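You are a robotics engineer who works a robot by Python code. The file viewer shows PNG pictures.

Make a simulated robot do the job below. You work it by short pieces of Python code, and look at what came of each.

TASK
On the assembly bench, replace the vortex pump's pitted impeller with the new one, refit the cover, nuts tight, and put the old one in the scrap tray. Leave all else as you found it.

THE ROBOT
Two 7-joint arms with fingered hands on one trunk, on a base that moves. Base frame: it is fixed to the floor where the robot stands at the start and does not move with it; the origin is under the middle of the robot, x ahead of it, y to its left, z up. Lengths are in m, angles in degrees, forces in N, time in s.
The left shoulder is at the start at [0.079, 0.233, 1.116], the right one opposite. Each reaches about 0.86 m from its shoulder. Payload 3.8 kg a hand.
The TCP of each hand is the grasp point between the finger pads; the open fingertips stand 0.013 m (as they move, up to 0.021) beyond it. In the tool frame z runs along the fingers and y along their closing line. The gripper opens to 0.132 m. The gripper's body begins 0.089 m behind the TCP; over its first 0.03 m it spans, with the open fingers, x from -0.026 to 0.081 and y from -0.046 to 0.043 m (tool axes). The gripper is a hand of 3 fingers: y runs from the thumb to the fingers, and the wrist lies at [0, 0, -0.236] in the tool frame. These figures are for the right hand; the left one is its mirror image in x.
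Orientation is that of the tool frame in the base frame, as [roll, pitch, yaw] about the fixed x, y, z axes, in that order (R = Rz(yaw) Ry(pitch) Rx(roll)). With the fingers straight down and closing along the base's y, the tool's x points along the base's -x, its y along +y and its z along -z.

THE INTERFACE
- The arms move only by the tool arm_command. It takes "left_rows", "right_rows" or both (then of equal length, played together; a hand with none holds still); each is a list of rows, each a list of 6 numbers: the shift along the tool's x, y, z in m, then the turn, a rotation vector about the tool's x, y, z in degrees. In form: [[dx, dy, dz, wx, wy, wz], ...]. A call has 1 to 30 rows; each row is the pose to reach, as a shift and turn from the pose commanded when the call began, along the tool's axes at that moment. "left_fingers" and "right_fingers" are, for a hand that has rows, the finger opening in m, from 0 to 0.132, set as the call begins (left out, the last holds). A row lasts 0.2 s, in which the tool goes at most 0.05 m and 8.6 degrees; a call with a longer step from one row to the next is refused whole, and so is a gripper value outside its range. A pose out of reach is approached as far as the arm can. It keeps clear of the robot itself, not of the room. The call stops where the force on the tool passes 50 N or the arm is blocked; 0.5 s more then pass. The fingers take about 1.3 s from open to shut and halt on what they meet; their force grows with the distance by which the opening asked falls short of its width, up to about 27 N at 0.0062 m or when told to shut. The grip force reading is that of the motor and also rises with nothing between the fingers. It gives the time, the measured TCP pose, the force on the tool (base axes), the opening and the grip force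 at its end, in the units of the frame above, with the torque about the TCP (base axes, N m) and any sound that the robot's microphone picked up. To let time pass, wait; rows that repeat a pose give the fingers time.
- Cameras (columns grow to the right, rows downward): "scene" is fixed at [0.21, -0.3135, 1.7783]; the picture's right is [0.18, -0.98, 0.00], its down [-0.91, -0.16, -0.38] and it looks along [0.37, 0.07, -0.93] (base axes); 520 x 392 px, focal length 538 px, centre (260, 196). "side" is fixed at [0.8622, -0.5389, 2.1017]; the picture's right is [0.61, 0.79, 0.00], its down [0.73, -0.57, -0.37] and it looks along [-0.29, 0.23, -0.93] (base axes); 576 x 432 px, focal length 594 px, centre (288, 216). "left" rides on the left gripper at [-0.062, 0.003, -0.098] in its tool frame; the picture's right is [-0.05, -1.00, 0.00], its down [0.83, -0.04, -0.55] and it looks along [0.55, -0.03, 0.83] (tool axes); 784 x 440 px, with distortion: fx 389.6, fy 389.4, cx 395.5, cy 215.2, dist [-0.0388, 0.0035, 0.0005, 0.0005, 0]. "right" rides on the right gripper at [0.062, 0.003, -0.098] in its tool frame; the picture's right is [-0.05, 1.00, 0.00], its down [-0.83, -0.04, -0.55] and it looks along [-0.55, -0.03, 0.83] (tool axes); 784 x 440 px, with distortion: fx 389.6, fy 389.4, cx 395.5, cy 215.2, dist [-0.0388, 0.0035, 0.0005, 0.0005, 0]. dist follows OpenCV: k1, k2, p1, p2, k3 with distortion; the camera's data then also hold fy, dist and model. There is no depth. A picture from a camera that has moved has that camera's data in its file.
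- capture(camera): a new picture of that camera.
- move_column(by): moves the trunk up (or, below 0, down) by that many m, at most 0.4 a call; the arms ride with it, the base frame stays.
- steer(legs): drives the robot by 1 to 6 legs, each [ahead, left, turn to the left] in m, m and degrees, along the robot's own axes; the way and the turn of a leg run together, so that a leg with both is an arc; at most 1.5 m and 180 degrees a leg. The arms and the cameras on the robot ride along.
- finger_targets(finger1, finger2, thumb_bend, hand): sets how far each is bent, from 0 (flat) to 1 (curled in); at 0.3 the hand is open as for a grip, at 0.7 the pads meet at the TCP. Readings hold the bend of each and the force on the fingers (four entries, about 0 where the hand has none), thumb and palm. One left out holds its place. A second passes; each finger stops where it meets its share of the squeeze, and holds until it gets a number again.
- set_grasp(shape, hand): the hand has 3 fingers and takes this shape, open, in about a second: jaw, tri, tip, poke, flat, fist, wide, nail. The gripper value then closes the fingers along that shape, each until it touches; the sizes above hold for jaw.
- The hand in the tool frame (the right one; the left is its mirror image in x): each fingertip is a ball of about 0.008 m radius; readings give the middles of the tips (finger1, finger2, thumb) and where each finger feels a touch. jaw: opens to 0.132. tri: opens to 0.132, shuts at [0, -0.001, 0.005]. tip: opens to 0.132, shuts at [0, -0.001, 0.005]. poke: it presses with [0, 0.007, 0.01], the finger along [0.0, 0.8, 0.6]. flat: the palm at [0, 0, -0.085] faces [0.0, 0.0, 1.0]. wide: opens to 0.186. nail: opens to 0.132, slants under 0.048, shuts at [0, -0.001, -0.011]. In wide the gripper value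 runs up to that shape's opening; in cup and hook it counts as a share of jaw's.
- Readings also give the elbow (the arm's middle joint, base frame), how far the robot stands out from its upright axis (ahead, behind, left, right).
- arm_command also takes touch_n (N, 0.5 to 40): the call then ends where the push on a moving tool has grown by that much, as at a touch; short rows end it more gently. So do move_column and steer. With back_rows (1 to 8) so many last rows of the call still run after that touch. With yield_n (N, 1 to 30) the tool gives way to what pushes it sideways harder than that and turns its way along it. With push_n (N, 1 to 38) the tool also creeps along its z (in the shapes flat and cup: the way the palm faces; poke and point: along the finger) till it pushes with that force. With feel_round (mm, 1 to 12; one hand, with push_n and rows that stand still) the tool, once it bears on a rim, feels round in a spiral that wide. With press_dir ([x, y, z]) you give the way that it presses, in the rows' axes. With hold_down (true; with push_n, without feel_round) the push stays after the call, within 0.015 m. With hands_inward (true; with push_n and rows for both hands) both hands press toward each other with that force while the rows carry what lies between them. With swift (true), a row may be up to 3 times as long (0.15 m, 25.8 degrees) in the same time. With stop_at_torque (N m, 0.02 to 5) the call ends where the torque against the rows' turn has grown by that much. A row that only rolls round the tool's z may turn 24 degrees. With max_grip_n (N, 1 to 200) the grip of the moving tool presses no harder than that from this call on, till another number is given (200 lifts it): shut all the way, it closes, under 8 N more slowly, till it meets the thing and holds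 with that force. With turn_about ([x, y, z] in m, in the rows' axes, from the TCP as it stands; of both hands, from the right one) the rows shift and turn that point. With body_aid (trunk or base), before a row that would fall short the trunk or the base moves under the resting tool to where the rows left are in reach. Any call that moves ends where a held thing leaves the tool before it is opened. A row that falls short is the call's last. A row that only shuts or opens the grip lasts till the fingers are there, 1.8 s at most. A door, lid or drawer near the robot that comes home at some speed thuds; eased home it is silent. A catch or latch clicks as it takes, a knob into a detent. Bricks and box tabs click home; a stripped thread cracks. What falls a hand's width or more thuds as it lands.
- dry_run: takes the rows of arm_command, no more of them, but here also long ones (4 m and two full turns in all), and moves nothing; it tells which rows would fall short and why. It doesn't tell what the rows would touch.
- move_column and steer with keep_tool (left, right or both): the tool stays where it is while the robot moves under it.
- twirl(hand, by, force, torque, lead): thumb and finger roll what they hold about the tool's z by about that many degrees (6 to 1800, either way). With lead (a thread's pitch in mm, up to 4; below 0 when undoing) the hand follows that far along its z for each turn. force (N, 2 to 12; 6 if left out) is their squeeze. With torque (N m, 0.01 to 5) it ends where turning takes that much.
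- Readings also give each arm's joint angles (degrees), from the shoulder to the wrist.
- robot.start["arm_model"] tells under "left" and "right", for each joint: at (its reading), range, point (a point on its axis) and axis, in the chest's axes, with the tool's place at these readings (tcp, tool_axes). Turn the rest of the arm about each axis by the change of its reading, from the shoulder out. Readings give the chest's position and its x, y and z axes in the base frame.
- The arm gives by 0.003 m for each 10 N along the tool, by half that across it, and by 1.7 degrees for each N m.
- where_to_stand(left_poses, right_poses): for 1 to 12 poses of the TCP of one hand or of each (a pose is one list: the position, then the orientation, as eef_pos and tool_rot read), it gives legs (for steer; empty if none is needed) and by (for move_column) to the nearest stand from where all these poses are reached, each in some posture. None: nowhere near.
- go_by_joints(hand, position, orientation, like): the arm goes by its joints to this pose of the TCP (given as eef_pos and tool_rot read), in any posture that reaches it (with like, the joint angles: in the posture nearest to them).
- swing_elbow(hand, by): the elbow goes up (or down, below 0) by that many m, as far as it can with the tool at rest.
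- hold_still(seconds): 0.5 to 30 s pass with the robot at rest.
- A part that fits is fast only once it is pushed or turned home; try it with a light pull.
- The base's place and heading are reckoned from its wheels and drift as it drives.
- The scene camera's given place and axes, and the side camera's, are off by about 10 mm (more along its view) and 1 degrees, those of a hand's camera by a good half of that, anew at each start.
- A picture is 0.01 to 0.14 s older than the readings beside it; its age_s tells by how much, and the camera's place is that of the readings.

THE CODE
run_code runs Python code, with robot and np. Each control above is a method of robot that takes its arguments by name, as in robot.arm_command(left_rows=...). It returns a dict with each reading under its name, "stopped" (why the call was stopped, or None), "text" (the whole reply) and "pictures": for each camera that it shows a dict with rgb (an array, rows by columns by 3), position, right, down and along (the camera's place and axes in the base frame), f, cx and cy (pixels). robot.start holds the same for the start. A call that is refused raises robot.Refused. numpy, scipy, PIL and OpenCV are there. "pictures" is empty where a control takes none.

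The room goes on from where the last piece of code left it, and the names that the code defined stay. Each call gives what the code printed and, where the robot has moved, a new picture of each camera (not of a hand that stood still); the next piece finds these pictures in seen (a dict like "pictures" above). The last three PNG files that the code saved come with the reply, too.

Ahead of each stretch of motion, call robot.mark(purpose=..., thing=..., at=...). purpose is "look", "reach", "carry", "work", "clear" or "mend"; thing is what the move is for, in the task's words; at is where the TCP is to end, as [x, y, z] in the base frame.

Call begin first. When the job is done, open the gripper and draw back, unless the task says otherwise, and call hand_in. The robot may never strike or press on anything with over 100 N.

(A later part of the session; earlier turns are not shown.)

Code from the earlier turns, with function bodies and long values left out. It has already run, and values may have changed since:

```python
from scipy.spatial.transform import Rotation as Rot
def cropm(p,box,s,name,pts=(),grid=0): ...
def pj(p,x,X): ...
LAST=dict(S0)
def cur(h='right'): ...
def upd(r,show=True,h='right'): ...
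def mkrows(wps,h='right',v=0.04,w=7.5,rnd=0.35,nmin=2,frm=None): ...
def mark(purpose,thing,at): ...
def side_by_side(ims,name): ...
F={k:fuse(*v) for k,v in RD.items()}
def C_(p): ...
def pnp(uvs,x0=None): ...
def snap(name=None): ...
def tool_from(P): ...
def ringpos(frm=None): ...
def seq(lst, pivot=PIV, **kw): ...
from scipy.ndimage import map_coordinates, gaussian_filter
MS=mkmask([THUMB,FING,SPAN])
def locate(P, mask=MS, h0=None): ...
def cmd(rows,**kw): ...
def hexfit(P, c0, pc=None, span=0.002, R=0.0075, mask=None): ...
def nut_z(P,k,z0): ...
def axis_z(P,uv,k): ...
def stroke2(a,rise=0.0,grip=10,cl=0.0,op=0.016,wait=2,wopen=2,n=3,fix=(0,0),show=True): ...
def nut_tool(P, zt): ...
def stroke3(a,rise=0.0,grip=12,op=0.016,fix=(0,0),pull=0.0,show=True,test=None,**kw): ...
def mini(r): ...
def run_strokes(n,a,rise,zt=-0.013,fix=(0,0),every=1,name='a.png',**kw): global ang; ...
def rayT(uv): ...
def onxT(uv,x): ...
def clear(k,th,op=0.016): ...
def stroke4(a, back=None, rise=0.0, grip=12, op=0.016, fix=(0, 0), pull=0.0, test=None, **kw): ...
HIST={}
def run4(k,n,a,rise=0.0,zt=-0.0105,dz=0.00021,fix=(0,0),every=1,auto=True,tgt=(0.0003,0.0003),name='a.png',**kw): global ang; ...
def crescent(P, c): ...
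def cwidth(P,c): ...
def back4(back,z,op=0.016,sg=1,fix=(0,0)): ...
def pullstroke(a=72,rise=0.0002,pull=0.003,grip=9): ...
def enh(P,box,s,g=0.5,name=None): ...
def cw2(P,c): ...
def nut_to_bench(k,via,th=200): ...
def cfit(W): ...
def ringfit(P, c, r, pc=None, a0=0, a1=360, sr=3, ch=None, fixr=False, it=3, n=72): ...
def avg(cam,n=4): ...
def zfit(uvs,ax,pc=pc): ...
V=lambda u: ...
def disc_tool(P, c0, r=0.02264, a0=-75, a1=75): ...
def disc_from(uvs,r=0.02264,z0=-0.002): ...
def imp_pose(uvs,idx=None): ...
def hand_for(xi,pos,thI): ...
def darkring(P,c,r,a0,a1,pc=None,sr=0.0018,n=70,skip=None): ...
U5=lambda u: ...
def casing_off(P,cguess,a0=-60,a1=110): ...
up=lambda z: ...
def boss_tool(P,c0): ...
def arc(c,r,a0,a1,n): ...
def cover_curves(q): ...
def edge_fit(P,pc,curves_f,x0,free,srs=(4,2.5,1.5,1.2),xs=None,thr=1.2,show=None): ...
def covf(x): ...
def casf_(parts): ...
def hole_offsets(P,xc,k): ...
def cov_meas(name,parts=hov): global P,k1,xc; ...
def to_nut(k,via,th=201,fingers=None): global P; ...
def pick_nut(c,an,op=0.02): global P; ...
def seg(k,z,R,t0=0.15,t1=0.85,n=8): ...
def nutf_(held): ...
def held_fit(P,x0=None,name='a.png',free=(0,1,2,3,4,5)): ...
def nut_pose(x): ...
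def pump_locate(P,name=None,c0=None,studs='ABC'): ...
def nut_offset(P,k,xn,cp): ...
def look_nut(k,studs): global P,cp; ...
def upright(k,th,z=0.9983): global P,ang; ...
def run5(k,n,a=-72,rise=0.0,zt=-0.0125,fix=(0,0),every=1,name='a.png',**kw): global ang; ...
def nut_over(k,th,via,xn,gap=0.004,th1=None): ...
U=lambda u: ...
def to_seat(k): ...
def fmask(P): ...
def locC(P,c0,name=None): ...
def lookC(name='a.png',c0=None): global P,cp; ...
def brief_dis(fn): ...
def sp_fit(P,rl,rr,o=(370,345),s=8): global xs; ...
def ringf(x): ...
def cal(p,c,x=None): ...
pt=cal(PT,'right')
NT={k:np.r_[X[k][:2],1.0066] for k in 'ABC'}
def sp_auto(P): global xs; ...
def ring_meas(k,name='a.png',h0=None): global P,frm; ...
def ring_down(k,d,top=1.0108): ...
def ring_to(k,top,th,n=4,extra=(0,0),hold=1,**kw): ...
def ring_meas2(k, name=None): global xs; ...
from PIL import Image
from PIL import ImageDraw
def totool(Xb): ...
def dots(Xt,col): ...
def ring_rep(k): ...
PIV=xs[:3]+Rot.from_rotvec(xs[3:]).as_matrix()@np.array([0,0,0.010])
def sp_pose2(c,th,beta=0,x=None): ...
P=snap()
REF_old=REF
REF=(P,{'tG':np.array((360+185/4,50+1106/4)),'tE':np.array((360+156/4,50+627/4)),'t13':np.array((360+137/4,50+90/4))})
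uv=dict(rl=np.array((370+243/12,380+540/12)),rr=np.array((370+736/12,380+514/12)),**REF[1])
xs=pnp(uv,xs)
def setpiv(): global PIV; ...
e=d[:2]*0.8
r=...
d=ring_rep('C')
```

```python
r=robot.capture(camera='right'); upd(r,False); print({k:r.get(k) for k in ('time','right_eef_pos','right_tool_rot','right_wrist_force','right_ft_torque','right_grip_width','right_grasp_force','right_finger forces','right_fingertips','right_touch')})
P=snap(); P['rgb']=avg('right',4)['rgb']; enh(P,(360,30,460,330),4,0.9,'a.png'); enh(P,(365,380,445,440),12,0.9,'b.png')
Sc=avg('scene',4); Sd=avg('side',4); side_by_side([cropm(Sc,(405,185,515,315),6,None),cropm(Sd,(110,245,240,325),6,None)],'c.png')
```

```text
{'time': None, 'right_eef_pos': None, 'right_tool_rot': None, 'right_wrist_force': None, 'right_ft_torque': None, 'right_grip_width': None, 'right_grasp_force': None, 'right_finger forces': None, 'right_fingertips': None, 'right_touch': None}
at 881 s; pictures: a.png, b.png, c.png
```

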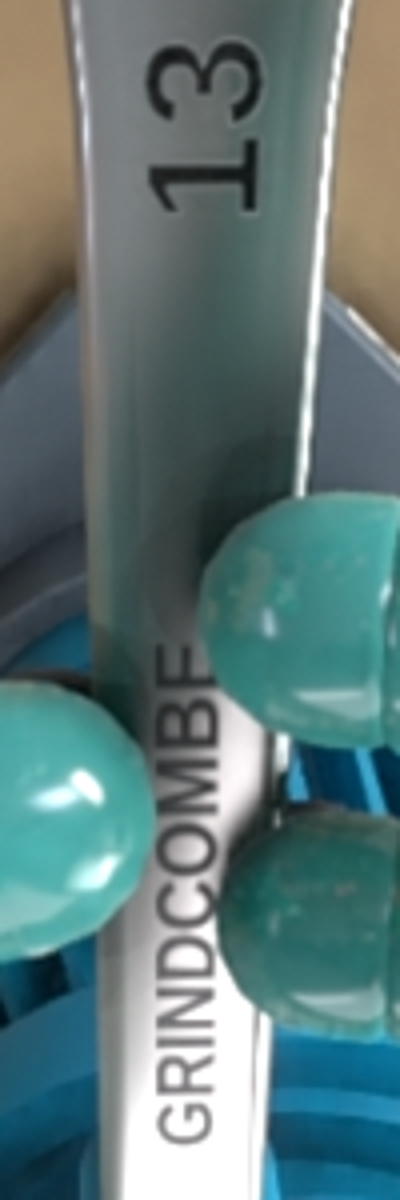

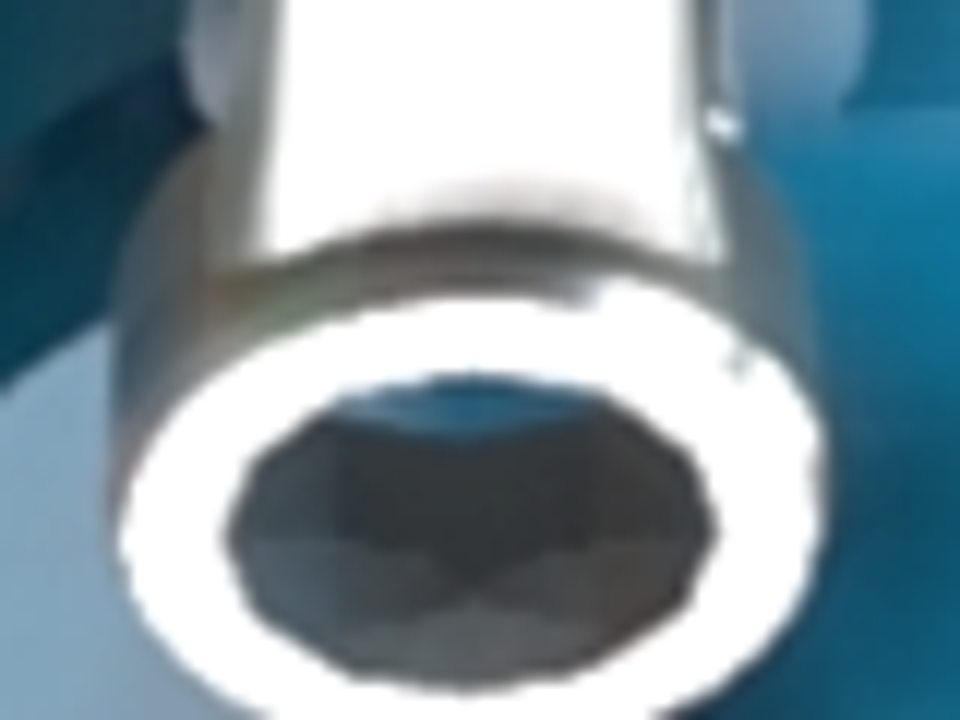

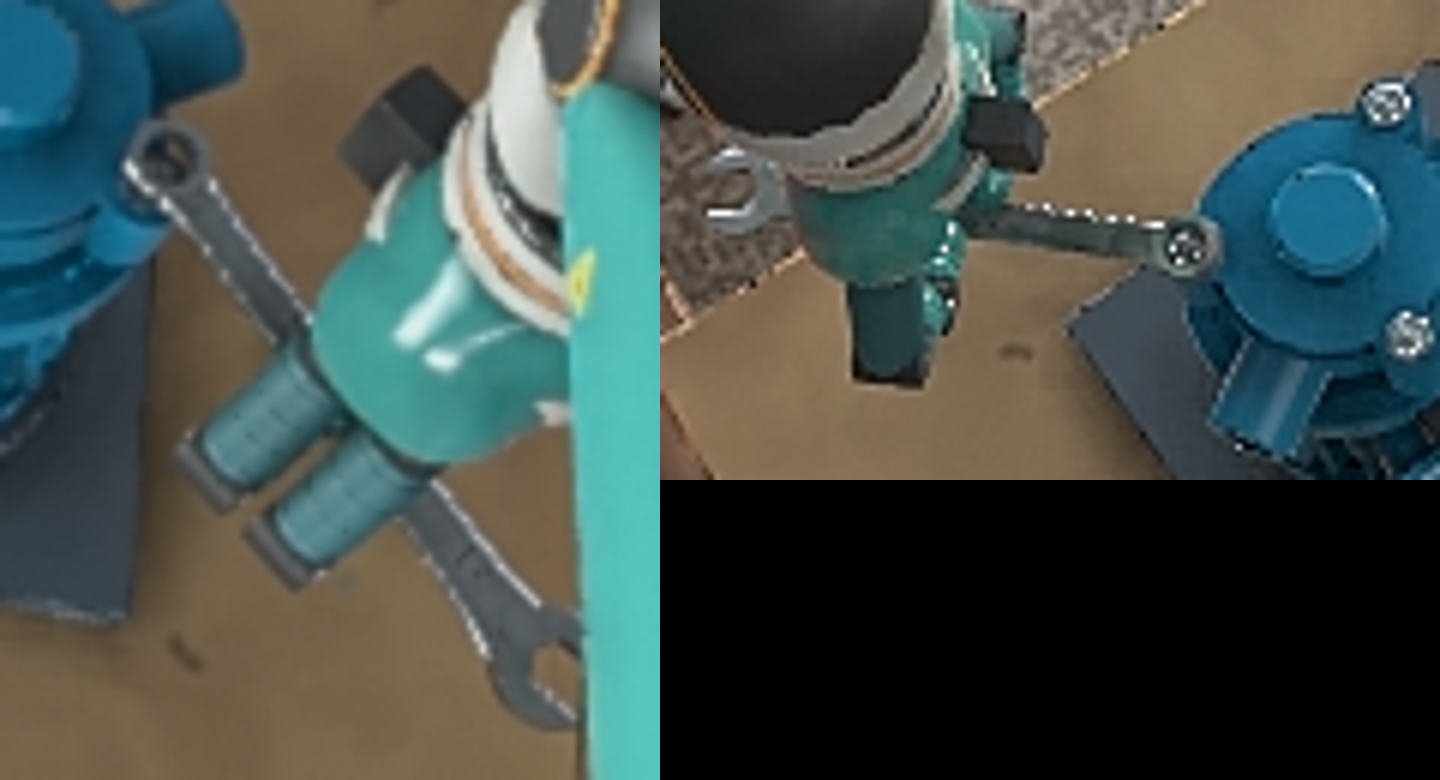

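```python
uv=dict(rl=np.array((365+226/12,380+540/12)),rr=np.array((365+717/12,380+530/12)),tG=np.array((360+186/4,30+1146/4)),tE=np.array((360+189/4,30+647/4)),t13=np.array((360+205/4,30+133/4)))
xs=pnp(uv,np.array([-0.076,0,-0.022,0,-0.2,0])); locate(P,MS); frm=tool_from(P); print(ringpos(frm)); ring_rep('C')
Rm=Rot.from_rotvec(xs[3:]).as_matrix()
for L_ in (0.064,0.076,0.088,0.177):
    print(L_,[np.round((xs[:3]+Rm@np.array([L_,y_,0.005]))*1000,1) for y_ in (-0.0065,0.0065)])
print(LAST['right_fingertips'],LAST['right_finger forces'],LAST['right_bend'])
print(r['text'][:600])
```

```text
pnp [-78.474   -4.2915 -22.0495] [ 1.9368 -7.4913  3.192 ] [ 0.1 -0.1  0.2 -0.1 -1.   0.8  0.4 -0.7  0.   0.2]
h [-0.9  0.6  0.1] {'rim': (39, 0.16), 'groove': (18, 0.16), 'lugB': (3, 0.79)}
(array([ 0.5332, -0.4989,  1.0165]), 222.3, array([ 0.0817,  0.0593, -0.9949]))
  bottom(10mm) off along/side/z [ 1.37  2.69 -0.05] xs [-78.5  -4.3 -22. ] [ 1.9 -7.5  3.2]
0.064 [array([-15.4,  -7.6,  -8.9]), array([-16.1,   5.4,  -8.5])]
0.076 [array([-3.5, -6.9, -7.3]), array([-4.3,  6.1, -6.9])]
0.088 [array([ 8.4, -6.3, -5.7]), array([ 7.6,  6.7, -5.4])]
0.177 [array([96.5, -1.5,  5.9]), array([95.7, 11.4,  6.3])]
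[[0.0123, 0.0074, -0.0084], [-0.012, 0.0094, -0.0111], [0.0002, -0.0123, -0.0128]] [15.9, 12.7, 0.0, 0.0, 7.5, 0.1] [0.74, 0.74, 0.9]
taken
at 881 s; pictures: none, as the robot has not moved
```

```python
print(list(F.keys()))
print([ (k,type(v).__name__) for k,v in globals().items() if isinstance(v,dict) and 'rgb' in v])
Pl=HIST['C2'][-1]['P']
print(Pl['tool'][0], np.degrees(np.arctan2(Pl['tool'][1][1,0],Pl['tool'][1][0,0]))%360)
for k in ('A2','B2','C2'):
    Pl=HIST[k][-1]['P']; c,an,q=hexfit(Pl,NT[k[0]],span=0.003); print(k,np.round(c,4),an,q, nut_tool(Pl,-0.0095))
side_by_side([cropm(HIST[k][-1]['P'],(360,170,450,270),5,None) for k in ('A2','B2','C2')],'a.png')
```

```text
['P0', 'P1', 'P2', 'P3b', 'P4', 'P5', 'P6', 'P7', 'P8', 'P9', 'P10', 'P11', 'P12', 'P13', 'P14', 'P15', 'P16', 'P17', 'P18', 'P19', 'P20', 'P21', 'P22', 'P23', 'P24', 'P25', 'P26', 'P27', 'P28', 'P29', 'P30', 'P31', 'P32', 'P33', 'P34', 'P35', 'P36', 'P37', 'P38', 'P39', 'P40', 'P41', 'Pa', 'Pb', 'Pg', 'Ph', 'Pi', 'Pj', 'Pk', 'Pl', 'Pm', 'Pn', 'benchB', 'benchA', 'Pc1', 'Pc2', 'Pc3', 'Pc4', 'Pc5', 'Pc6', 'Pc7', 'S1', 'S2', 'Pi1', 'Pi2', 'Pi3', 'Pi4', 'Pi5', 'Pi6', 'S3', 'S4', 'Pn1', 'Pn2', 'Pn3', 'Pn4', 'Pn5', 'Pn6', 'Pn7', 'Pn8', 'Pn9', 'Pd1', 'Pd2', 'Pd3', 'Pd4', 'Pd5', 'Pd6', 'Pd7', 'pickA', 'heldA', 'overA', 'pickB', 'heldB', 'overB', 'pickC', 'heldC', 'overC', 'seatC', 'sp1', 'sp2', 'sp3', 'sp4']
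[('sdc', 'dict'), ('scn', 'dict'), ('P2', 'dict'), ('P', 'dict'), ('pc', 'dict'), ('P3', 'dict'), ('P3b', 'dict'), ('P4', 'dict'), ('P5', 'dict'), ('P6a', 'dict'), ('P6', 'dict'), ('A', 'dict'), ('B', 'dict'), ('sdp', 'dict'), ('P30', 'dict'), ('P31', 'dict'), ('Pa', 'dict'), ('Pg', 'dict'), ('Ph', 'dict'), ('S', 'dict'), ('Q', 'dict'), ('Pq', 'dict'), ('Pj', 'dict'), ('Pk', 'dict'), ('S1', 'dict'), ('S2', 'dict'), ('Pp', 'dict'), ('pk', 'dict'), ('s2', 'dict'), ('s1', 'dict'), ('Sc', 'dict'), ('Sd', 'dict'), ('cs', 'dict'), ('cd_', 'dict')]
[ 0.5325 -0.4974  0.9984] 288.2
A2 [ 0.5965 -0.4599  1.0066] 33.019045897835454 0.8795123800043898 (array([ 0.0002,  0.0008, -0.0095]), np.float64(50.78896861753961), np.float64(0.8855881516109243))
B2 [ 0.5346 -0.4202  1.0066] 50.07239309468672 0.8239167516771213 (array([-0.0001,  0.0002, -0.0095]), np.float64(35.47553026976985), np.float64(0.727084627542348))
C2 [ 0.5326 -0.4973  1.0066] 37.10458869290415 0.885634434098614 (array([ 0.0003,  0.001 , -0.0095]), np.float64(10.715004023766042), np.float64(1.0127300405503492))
at 881 s; pictures: a.png
```

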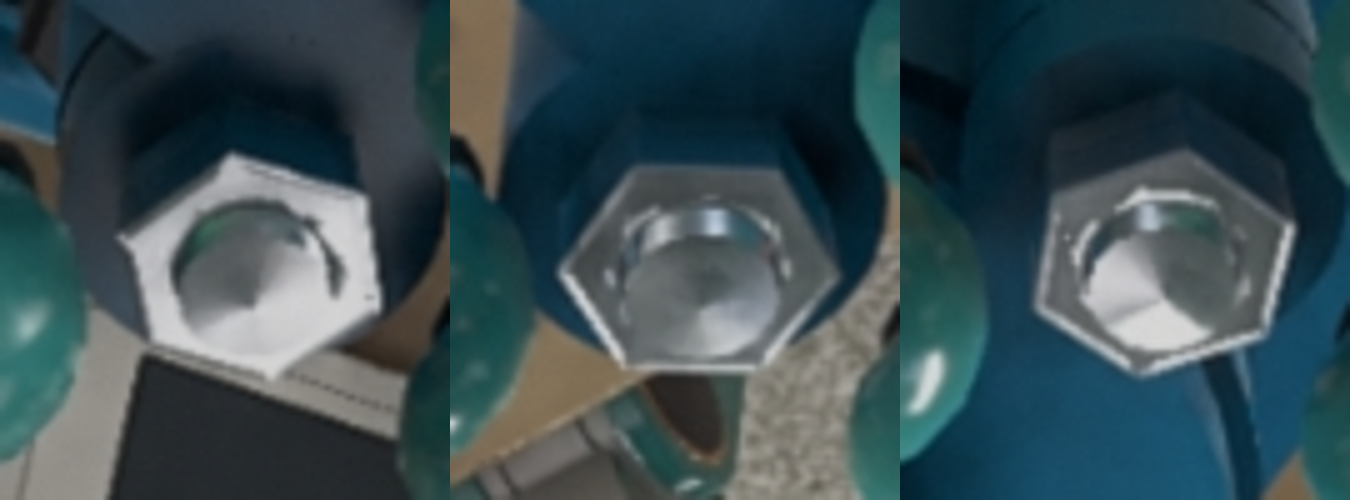

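```python
Pl=F['seatC']; print(hexfit(Pl,NT['C'],span=0.003))
for k in list(F)[3:32]+['seatC','sp1','sp2','sp3','sp4']:
    p_,R_=F[k]['tool'] if 'tool' in F[k] else (np.zeros(3),np.eye(3)); print(k,np.round(p_,4),round(np.degrees(np.arctan2(R_[1,0],R_[0,0]))%360,1))
cropm(Pl,(340,150,470,290),6,'a.png')
```

```text
(array([ 0.5313, -0.4974,  1.0066]), np.float64(45.91370328016114), np.float64(0.9943631152336365))
P3b [0.562  0.1607 0.8383] 172.1
P4 [0.561  0.1618 0.8095] 171.7
P5 [0.5611 0.1614 0.8091] 171.9
P6 [0.5614 0.161  0.8402] 171.9
P7 [ 0.4439 -0.3881  1.0277] 179.1
P8 [ 0.439  -0.4189  1.0104] 179.7
P9 [ 0.4397 -0.4191  1.0023] 179.7
P10 [ 0.4401 -0.4179  0.9996] 179.7
P11 [ 0.4424 -0.4434  0.9989] 195.6
P12 [ 0.4574 -0.4728  1.0003] 216.4
P13 [ 0.4463 -0.5051  1.0204] 212.4
P14 [ 0.4498 -0.5412  1.0101] 209.9
P15 [ 0.4518 -0.5409  1.0005] 210.0
P16 [ 0.4506 -0.54    1.0014] 210.3
P17 [ 0.4822 -0.5751  1.005 ] 240.6
P18 [ 0.4846 -0.5754  1.0048] 240.1
P19 [ 0.494  -0.5799  1.0019] 246.2
P20 [ 0.6191 -0.5532  1.0197] 298.2
P21 [ 0.6425 -0.5386  1.011 ] 298.7
P22 [ 0.6407 -0.5402  0.9998] 298.7
P23 [ 0.5245 -0.6105  0.8233] 180.9
P24 [ 0.5252 -0.6082  0.8121] 181.0
P25 [ 0.5314 -0.4978  1.0207] 239.6
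P26 [ 0.5304 -0.4969  0.9967] 240.2
P27 [ 0.5312 -0.4972  1.0104] 314.0
P28 [ 0.5316 -0.4979  1.0395] 240.2
P29 [ 0.5313 -0.4985  1.0132] 214.0
P30 [ 0.5317 -0.4965  1.015 ] 214.1
P31 [ 0.5314 -0.4956  1.0154] 295.7
seatC [ 0.5324 -0.4978  0.9975] 219.0
sp1 [ 0.5231 -0.6205  0.8147] 181.4
sp2 [ 0.525  -0.6203  0.7965] 180.8
sp3 [ 0.5246 -0.6198  0.816 ] 180.8
sp4 [ 0.467  -0.5617  1.0111] 224.3
at 881 s; pictures: a.png
```

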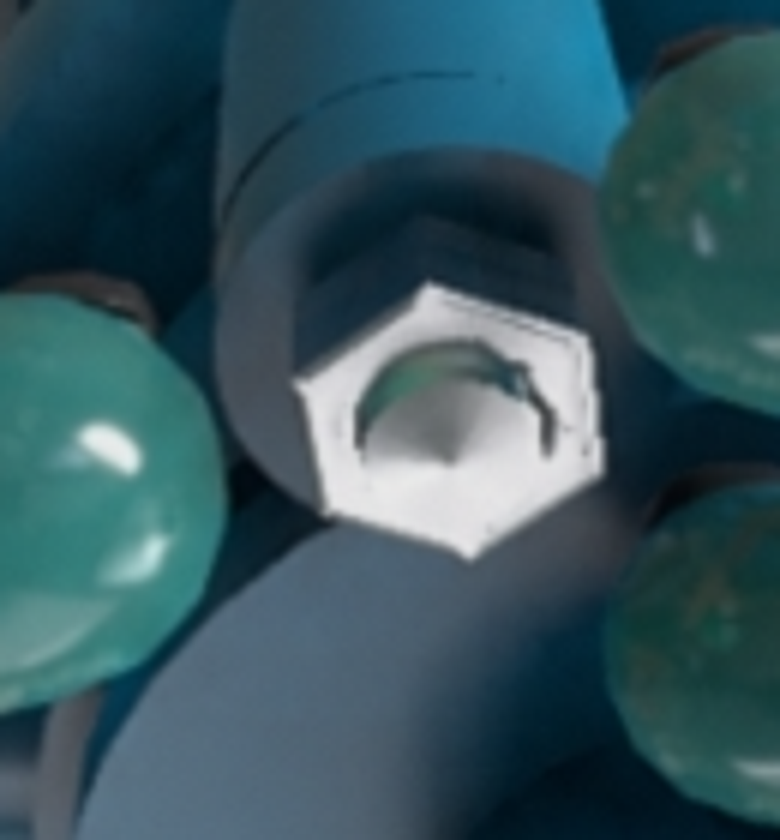

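```python
def tile(ims,name,nc):
    w,h=ims[0].size; nr=(len(ims)+nc-1)//nc; T_=Image.new('RGB',(w*nc,h*nr))
    for i,m in enumerate(ims): T_.paste(m,(i%nc*w,i//nc*h))
    T_.save(name)
def nc_(P_):
    c,a,q=nut_tool(P_,-0.0098); u,v=pj(pt,np.zeros(6),c[None])[0]; u=int(round(u)); v=int(round(v))
    return Image.fromarray(P_['rgb'][v-32:v+32,u-32:u+32]).resize((256,256),Image.BICUBIC)
ims=[nc_(h['P']) for h in HIST['A'][:6]]+[nc_(h['P']) for h in HIST['A2'][::-1][:6]]+[nc_(h['P']) for h in HIST['B'][:6]]+[nc_(h['P']) for h in HIST['B2'][::-1][:6]]
tile(ims,'a.png',6)
```

```text
at 881 s; pictures: a.png
```

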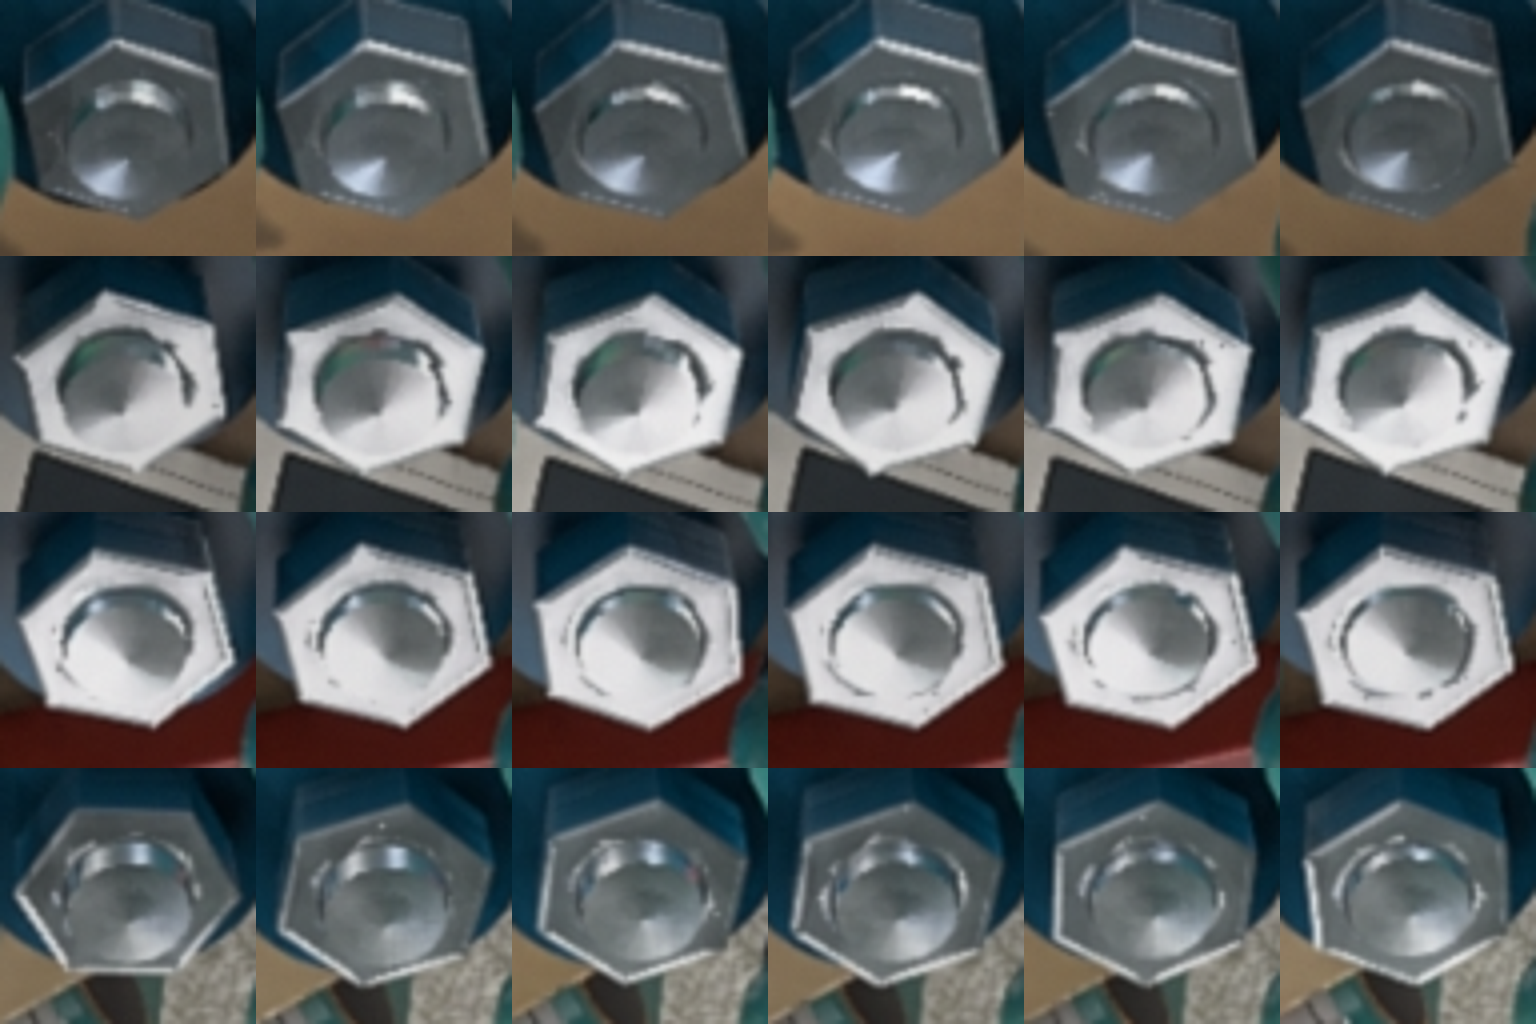

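```python
from scipy.optimize import minimize
def apex(P_,uv0):
    g=P_['rgb'].astype(float).mean(2); u0,v0=int(uv0[0]),int(uv0[1]); g=g[v0-25:v0+25,u0-25:u0+25]
    gy=gaussian_filter(g,0.8,order=(1,0)); gx=gaussian_filter(g,0.8,order=(0,1)); Y,X_=np.mgrid[:50,:50]+0.5; c=np.array(uv0)-[u0-25,v0-25]
    for it in range(12):
        dx,dy=X_-c[0],Y-c[1]; r=np.hypot(dx,dy/0.82); w=np.clip((8.0-r),0,1)*np.clip(r-1.0,0,1)
        A=np.array([[(w*gx*gx).sum(),(w*gx*gy).sum()],[(w*gx*gy).sum(),(w*gy*gy).sum()]]); s=gx*X_+gy*Y
        c=np.linalg.solve(A+1e-6*np.eye(2),[(w*gx*s).sum(),(w*gy*s).sum()])
    return c+[u0-25,v0-25]
def standout(P_,guess):
    c,a,q=nut_tool(P_,-0.0098); uv=pj(pt,np.zeros(6),c[None])[0]; d1=pj(pt,np.zeros(6),(c+[0,0,-0.001])[None])[0]-uv
    ap=apex(P_,uv+d1*guess); return (ap-uv)@d1/(d1@d1),(ap-uv)[0],q,a
RES={}
for k in ('A','B'):
    H=HIST[k]; cum=np.cumsum([h['d'] for h in H])
    RES[k]=[(cum[i],*standout(H[i]['P'],2.0-cum[i]*0.0035)) for i in range(10)]
for k in ('A2','B2','C2'):
    H=HIST[k][::-1]; dd=[h['d'] if h['d']<80 else h['d']-60 for h in H]; cum=np.r_[0,np.cumsum(dd)]+(51 if k=='C2' else 0)
    RES[k]=[(cum[i],*standout(H[i]['P'],2.2-cum[i]*0.0035)) for i in range(10)]
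for k,v in RES.items():
    v=np.array(v); co=np.polyfit(v[:,0],v[:,1],1); print(k,np.round(v[:,1],2),'dx',np.round(v[:,2].mean(),2),'pitch %.2f h0 %.2f | fixed pitch h0 %.3f'%(-co[0]*360,co[1],np.median(v[:,1]+v[:,0]*1.25/360)))
print('seatC',standout(F['seatC'],2.2))
for k in ('P11','P12','P13','P19','P25','P26'):
    print(k,[(n,round(float(hexfit(F[k],NT[n],span=0.002)[1]),1),round(float(hexfit(F[k],NT[n],span=0.002)[2]),2)) for n in 'ABC' if (lambda q:0<q[0]<784 and 0<q[1]<430)(pj(C_(F[k]),np.zeros(6),NT[n][None])[0])])
print([ (k,round(float(hexfit(HIST[k][0]['P'],NT[k],span=0.003)[1]),1),round(HIST[k][0]['d'])) for k in 'AB'])
```

```text
A [ 3.38  3.39  3.11  3.07  2.77  2.54  2.45  2.24 -5.04  1.89] dx -0.57 pitch 2.86 h0 4.60 | fixed pitch h0 3.811
B [2.61 2.57 2.69 2.2  2.17 1.56 1.49 1.28 0.97 0.85] dx 0.29 pitch 1.34 h0 3.05 | fixed pitch h0 2.931
A2 [3.47 3.41 3.17 2.74 2.67 2.58 2.17 1.97 1.63 1.37] dx -0.93 pitch 1.45 h0 3.53 | fixed pitch h0 3.401
B2 [3.13 3.28 2.62 2.59 2.3  2.33 1.93 1.98 1.86 1.5 ] dx 0.74 pitch 1.11 h0 3.09 | fixed pitch h0 3.194
C2 [2.94 2.77 2.49 2.32 2.09 1.74 1.61 1.35 1.04 0.87] dx 0.65 pitch 1.41 h0 3.18 | fixed pitch h0 3.064
seatC (np.float64(3.113234950270466), np.float64(-0.6256914113366747), np.float64(0.9878720019857781), np.float64(53.49704941971048))
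P11 [('B', 56.4, 0.24), ('C', 52.1, 0.28)]
P12 [('B', 22.9, 0.24), ('C', 53.3, 0.34)]
P13 [('B', 31.9, 0.41), ('C', 0.4, 0.53)]
P19 [('C', 23.0, 0.19)]
P25 [('A', 23.3, 0.58), ('B', 35.3, 0.48), ('C', 27.1, 0.83)]
P26 [('A', 21.6, 0.49), ('B', 35.4, 0.54), ('C', 26.7, 0.93)]
[('A', 18.1, 57), ('B', 25.3, 59)]
at 881 s; pictures: none, as the robot has not moved
```

```python
SER={}
for k,off in (('A',21.6),('B',86)):
    H=HIST[k]; cum=np.cumsum([h['d'] for h in H])+off; SER[k]=[(cum[i],H[i]['P']) for i in range(14)]
for k in ('A2','B2','C2'):
    H=HIST[k][::-1]; dd=[h['d'] if h['d']<80 else h['d']-60 for h in H]; cum=np.r_[0,np.cumsum(dd)]+(51 if k=='C2' else 0); SER[k]=[(cum[i],H[i]['P']) for i in range(14)]
def recti(P_,ap,n=24,s=8):
    g=np.arange(-n*s,n*s)/s; V,U=np.meshgrid(g+ap[1]-4,g+ap[0],indexing='ij')
    return np.dstack([map_coordinates(P_['rgb'][...,j].astype(float),[V-.5,U-.5],order=3) for j in range(3)])
AP={}
rowsI=[]
for k in SER:
    for i,(cn,P_) in enumerate(SER[k][:12]):
        c,a,q=nut_tool(P_,-0.0098); uv=pj(pt,np.zeros(6),c[None])[0]; d1=pj(pt,np.zeros(6),(c+[0,0,-0.001])[None])[0]-uv
        ap=apex(P_,uv+d1*(3.3-cn*0.00347)); AP[k,i]=(ap,uv,d1)
        im=recti(P_,ap,26,5)[:150,80:180]; rowsI.append(Image.fromarray(np.uint8(np.clip(im,0,255))).resize((128,192)))
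    print(k,[int(c) for c,_ in SER[k][:12]],np.round(d1,2))
tile(rowsI,'a.png',12)
```

```text
A [78, 142, 202, 262, 322, 381, 439, 500, 562, 623, 679, 740] [0.13 2.15]
B [145, 201, 256, 321, 383, 440, 502, 561, 622, 680, 743, 799] [0.16 2.2 ]
A2 [0, 41, 100, 156, 220, 277, 340, 400, 459, 519, 582, 640] [0.15 2.19]
B2 [0, 21, 84, 144, 210, 276, 328, 387, 446, 506, 567, 630] [0.15 2.19]
C2 [51, 108, 170, 232, 294, 354, 413, 476, 531, 591, 653, 717] [0.16 2.2 ]
at 881 s; pictures: a.png
```

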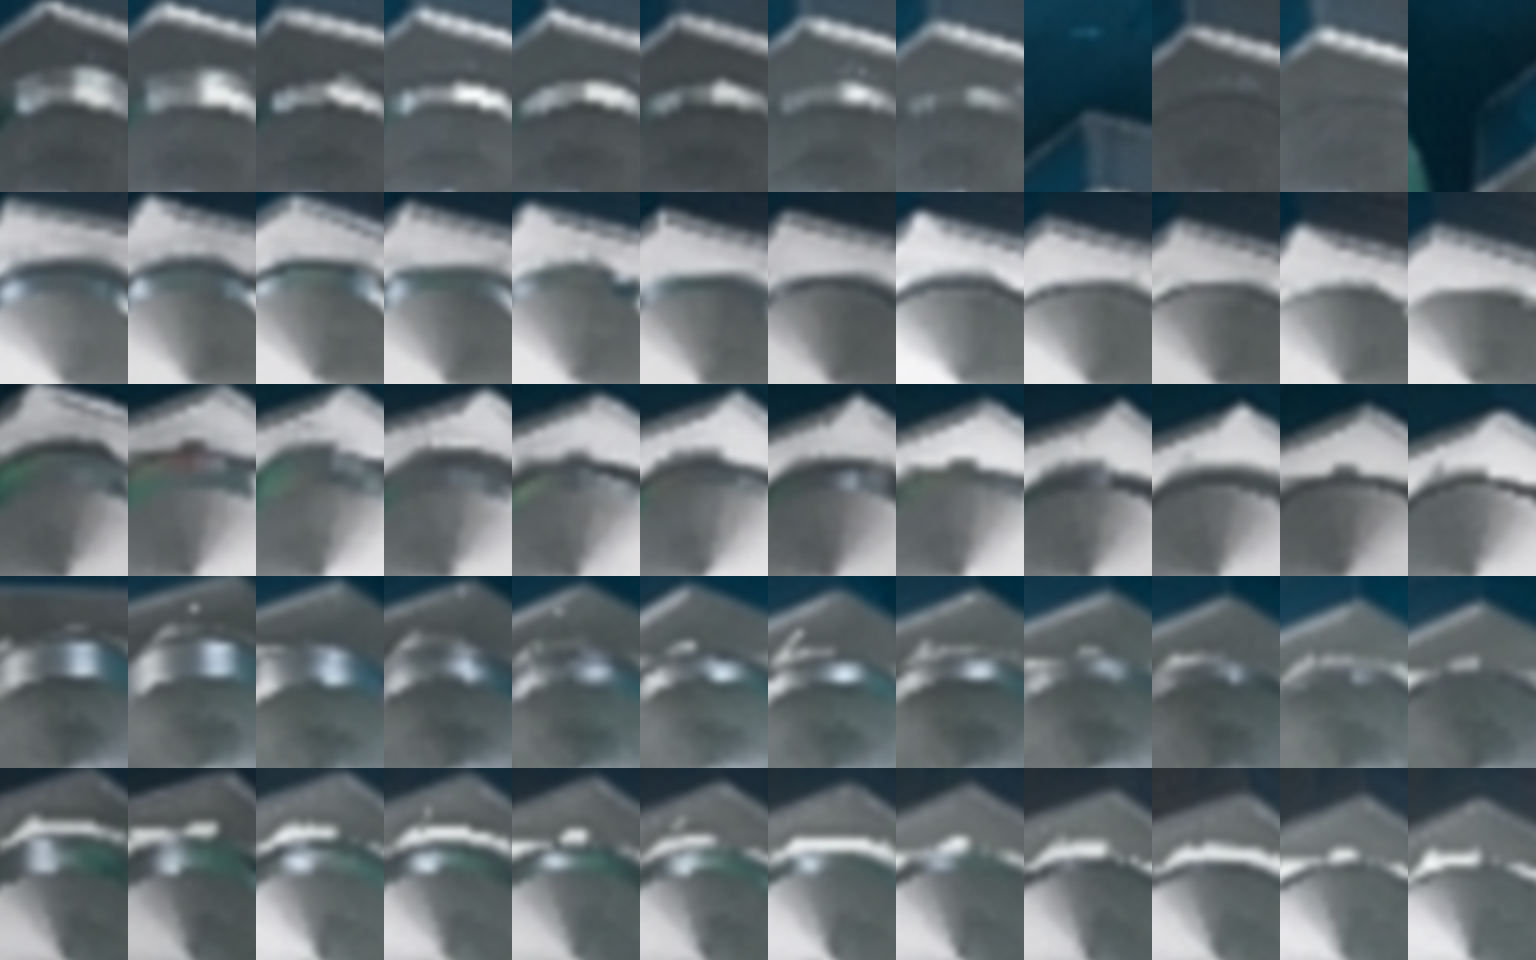

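```python
import io
out={}
for k in SER:
    v=[]
    for i,(cn,P_) in enumerate(SER[k][:12]):
        ap,uv,d1=AP[k,i]; g0=uv+d1*(3.3-cn*0.00347)
        if np.linalg.norm(ap-g0)>3: ap=g0+[0,0.8]
        a=np.radians(np.linspace(-42,42,40)); t=np.linspace(-2.0,6.5,35)
        U=ap[0]+14.8*np.sin(a)[:,None]+0*t; V=ap[1]-2.2-12.2*np.cos(a)[:,None]-t
        c=[map_coordinates((P_['rgb'][...,j]/255.)**2.2,[V-.5,U-.5],order=1) for j in range(3)]
        ref=np.median(((P_['rgb'][int(uv[1])-4:int(uv[1])+8,int(uv[0])-22:int(uv[0])+22]/255.)**2.2).reshape(-1,3),0)
        ch=(c[1]/ref[1]+c[2]/ref[2])/2-c[0]/ref[0]; lum=(c[0]+c[1]+c[2])/ref.sum()
        v.append((cn,ch.mean()*ref.mean()*8.5*100,lum.mean()*8.5))
    v=np.array(v); out[k]=v; print(k,[int(x) for x in v[:,0]],'\n  ch',np.round(v[:,1],1),'\n  lum',np.round(v[:,2],1))
W_,H_=1200,700; im=Image.new('RGB',(W_,H_),'white'); dr=ImageDraw.Draw(im)
for (k,v),col in zip(out.items(),('red','orange','blue','green','purple')):
    y=v[:,1] if k!='A' else v[:,2]; y=(y-y[-2:].mean())/(np.polyval(np.polyfit(v[:7,0],y[:7],1),100)-y[-2:].mean())
    q=[(50+x*1.35,600-yy*450) for x,yy in zip(v[:,0],y)]; dr.line(q,fill=col,width=2); dr.text(q[0],k,fill=col)
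    m=v[:,0]<470; co=np.polyfit(v[m,0],y[m],1); print(k,'zero at',-co[1]/co[0])
dr.line([(0,600),(W_,600)],fill='black')
for x in range(0,801,100): dr.line([(50+x*1.35,595),(50+x*1.35,605)],fill='black'); dr.text((45+x*1.35,610),str(x),fill='black')
im.save('a.png')
```

```text
A [78, 142, 202, 262, 322, 381, 439, 500, 562, 623, 679, 740] 
  ch [-13.  -15.8 -10.5 -10.9  -9.7  -8.3  -4.3  -1.6  18.4   0.8  -0.8  22.2] 
  lum [23.9 20.9 18.3 17.2 18.2 16.7 13.6 10.8 11.7  8.   7.6  8.2]
B [145, 201, 256, 321, 383, 440, 502, 561, 622, 680, 743, 799] 
  ch [28.  23.1 25.9 25.  21.9 18.9 10.6 14.8  4.6  8.9  7.3  7.5] 
  lum [3.5 3.7 3.6 4.2 3.8 4.9 4.7 4.6 5.4 5.3 5.8 6.2]
A2 [0, 41, 100, 156, 220, 277, 340, 400, 459, 519, 582, 640] 
  ch [20.4 17.4 24.9 13.3 16.3  8.8 16.6  6.3  4.2  8.   4.7  3. ] 
  lum [3.5 3.7 3.6 3.2 4.3 4.9 4.5 5.3 5.7 4.8 6.  5.8]
B2 [0, 21, 84, 144, 210, 276, 328, 387, 446, 506, 567, 630] 
  ch [ 9.2 -3.5  6.   9.4  4.3  7.5  2.   5.   5.2  3.1  2.   1.2] 
  lum [13.9 15.3 13.4 10.4 10.   9.4 10.3 10.6  8.6  8.3  7.9  7.7]
C2 [51, 108, 170, 232, 294, 354, 413, 476, 531, 591, 653, 717] 
  ch [12.8 12.   8.4 11.  11.3 12.4  0.7  4.8 -0.  -5.1 -6.3  4.6] 
  lum [11.6 11.3 11.2 12.1 10.  10.5 13.   9.5 10.  11.9  9.1  7.9]
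A zero at 708.921954238236
B zero at 971.3010598223347
A2 zero at 529.9813262700678
B2 zero at -3769.1771196404784
C2 zero at 794.9732914044911
at 881 s; pictures: a.png
```

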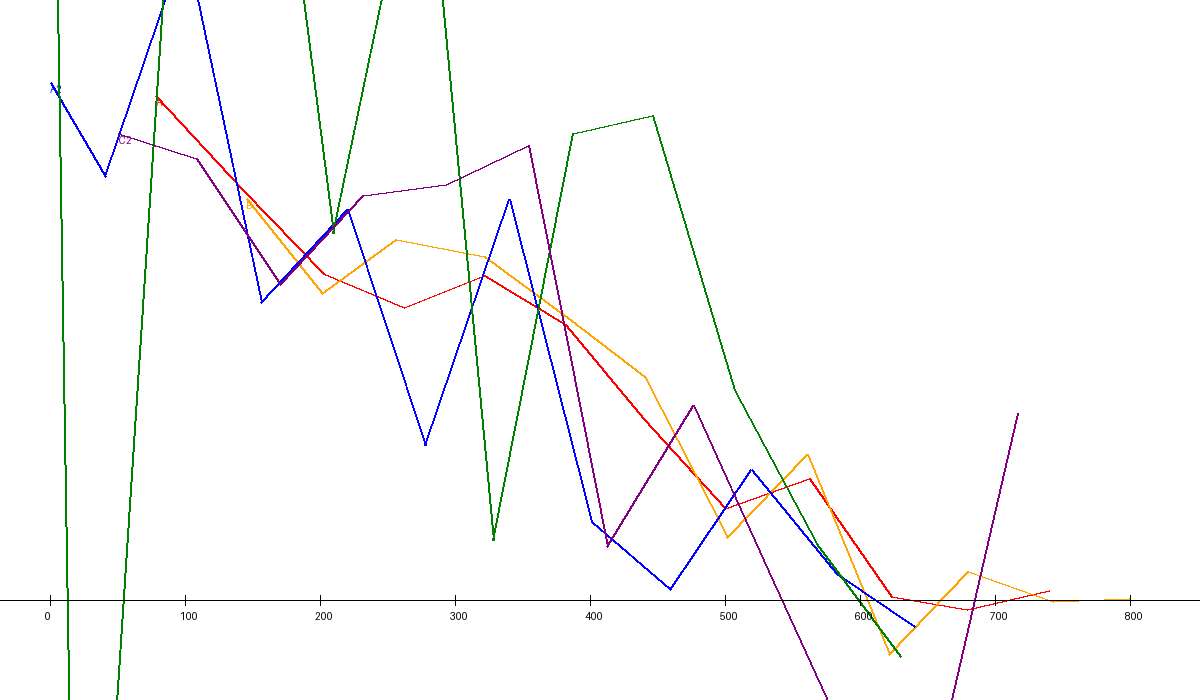

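```python
REF_new=REF; xs_now=xs.copy(); P_now=P; frm_now=frm
REF=REF_old; _s=snap
ims=[]
for name,k in (('P9','B'),('P10','B'),('P11','B'),('P12','B'),('P15','C'),('P17','C'),('P18','C'),('P19','C'),('P22','A')):
    snap=lambda n=None,name=name:dict(F[name]); xs=np.array([-0.0905,0,-0.010,0.09,0.0,-0.01])
    try:
        import contextlib
        with contextlib.redirect_stdout(io.StringIO()) as f_: ring_meas2(k,None)
        L_=f_.getvalue().strip().split('\n'); print(name,L_[-1][:70],'|',[l for l in L_ if 'weak' in l], L_[-3][-50:]); ring_rep(k)
    except Exception as e: print(name,e)
    ims.append(enh(F[name],(350,340,470,440),4,0.8,None))
snap=_s; REF=REF_new; xs=xs_now; P=P_now; frm=frm_now
tile(ims,'a.png',3)
```

```text
P9 ring top [ 0.5317 -0.4212  1.0141] heading 180.5 tilt [-1.  4.] nut -  | []  0.1 -0.1 -0.2 -0.   0.4  0.5 -0.2 -0.4 -0.   0.1]
  bottom(10mm) off along/side/z [-0.18 -0.18 -2.45] xs [-91.2  -0.3  -9.7] [ 3.9  0.3 -0.8]
P10 ring top [ 0.5318 -0.4211  1.0118] heading 180.4 tilt [-1.1  3.7] nut  | [] -0.1 -0.  -0.  -0.1  0.4  0.5 -0.1 -0.4 -0.   0.1]
  bottom(10mm) off along/side/z [-0.11 -0.15 -4.82] xs [-91.2  -0.5 -10. ] [ 4.2  0.1 -0.7]
P11 ring top [ 0.5318 -0.4211  1.0116] heading 195.8 tilt [-1.6  2.6] nut  | []  0.4 -0.1 -0.3  0.  -0.2  0.6  0.1 -0.4  0.   0. ]
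  bottom(10mm) off along/side/z [-0.1  -0.1  -4.99] xs [-91.2  -1.2 -10.5] [ 5.  -0.1 -0.3]
P12 ring top [ 0.532  -0.4212  1.0114] heading 216.7 tilt [-1.3  2.5] nut  | []  0.1 -0.1  0.  -0.  -0.3  0.5 -0.  -0.4  0.1  0.1]
  bottom(10mm) off along/side/z [-0.15 -0.06 -5.18] xs [-91.3  -1.2 -10. ] [ 5.3  0.1 -0.2]
P15 ring top [ 0.5313 -0.4979  1.0164] heading 210.6 tilt [-3.5 -0.1] nut  | []  0.  -0.1 -0.1 -0.1  0.2  1.  -0.1 -0.8 -0.   0.2]
  bottom(10mm) off along/side/z [ 0.33  0.63 -0.19] xs [-91.2  -0.3 -12.9] [ 5.5 -1.8 -0.7]
P17 ring top [ 0.5287 -0.4963  1.016 ] heading 241.2 tilt [-0.6 -3.9] nut  | []  0.7 -0.2 -0.6  0.1 -0.1  1.  -0.1 -0.7  0.1  0.1]
  bottom(10mm) off along/side/z [-0.29 -1.98 -0.54] xs [-91.1   0.5 -12.1] [ 9.6 -1.2 -0.7]
P18 ring top [ 0.5304 -0.4974  1.0127] heading 241.3 tilt [ 1.2 -4.2] nut  | []  0.4 -0.1 -0.4  0.   0.1  0.6 -0.2 -0.3  0.1  0. ]
  bottom(10mm) off along/side/z [-0.69  0.08 -3.83] xs [-91.2   1.   -9.3] [10.3  0.5 -1.1]
P19 ring top [ 0.5306 -0.4976  1.0117] heading 247.3 tilt [ 0.8 -3. ] nut  | [] -0.1 -0.   0.1 -0.1  0.1  0.5 -0.1 -0.4  0.   0.2]
  bottom(10mm) off along/side/z [-0.73  0.08 -4.88] xs [-91.2   0.8 -10.1] [ 8.7 -0.  -1.1]
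P22 ring top [ 0.5982 -0.4599  1.0119] heading 299.8 tilt [-0.7  1.7] nut  | [] -0.4  0.   0.4 -0.1  0.1  0.4 -0.2 -0.4  0.1  0.2]
  bottom(10mm) off along/side/z [-0.19 -0.12 -4.68] xs [-91.2  -0.1  -8.5] [ 4.8  1.  -1. ]
at 881 s; pictures: a.png
```

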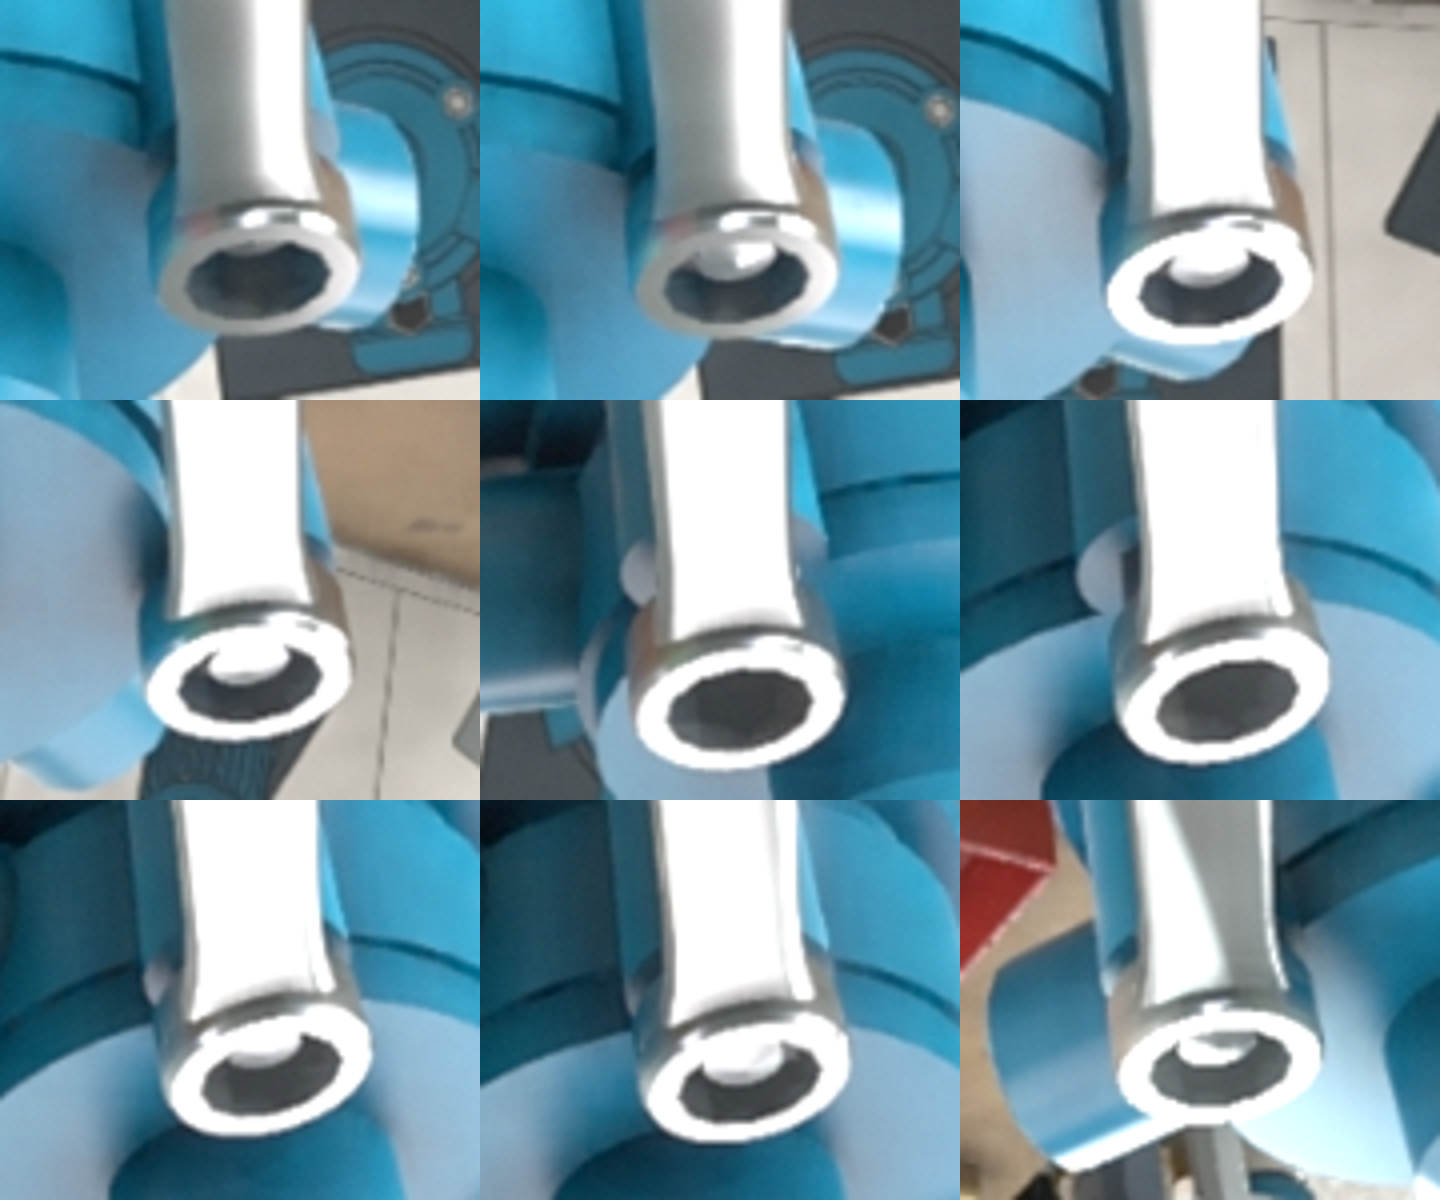

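```python
NT['C']=np.array([0.5309,-0.4978,1.0066]); NT['B']=np.array([0.5320,-0.4208,1.0066]); NT['A']=np.array([0.5980,-0.4599,1.0066])
p,R=cur()
wa=sp_pose2((0.487,-0.533,1.024),225,-6); wb=sp_pose2((0.487,-0.533,0.875),227,-6); wc=sp_pose2((0.492,-0.524,0.845),228,-5)
mark('mend','spanner propped on the base plate for a fresh grip',wc[0]-[0,0,0.02])
rows=[up(0.003),up(0.006)]+[list(np.array(q_)) for q_ in mkrows([(p+[0,0,0.014],R),wa,wb,wc],v=0.022,w=3.5)]
rows=[list(map(float,q_)) for q_ in rows]; print(len(rows),np.round(np.array(rows)[:5,:3]*1000,1)); print(robot.dry_run(right_rows=rows)['text'][:40])
r=cmd(rows); print(r.get('right_touch'))
P=snap(); Image.fromarray(P['rgb']).resize((1568,880),Image.LANCZOS).save('a.png')
```

```text
15 [[  0.1   0.1  -3. ]
 [  0.2   0.1  -6. ]
 [  0.7   0.3 -11.3]
 [ 20.2   1.3 -11.3]
 [ 40.5   2.4  -8.4]]
every row is in reach
right fingertips a
884.8 None [0.4406, -0.5857, 0.8258] -128.6 F [0.6, -0.1, -0.1] Tz -0.01 w 0.0 16.3 [[6.8, -12.1], [6.9, -11.8], [-14.0, -9.7]] [10.6, 7.8, 18.0]
[[0.0123, 0.0034, -0.0075], [-0.0092, 0.0012, -0.0064], [0.0031, -0.0091, -0.0021]]
at 885 s; pictures: scene, right, side, a.png
```

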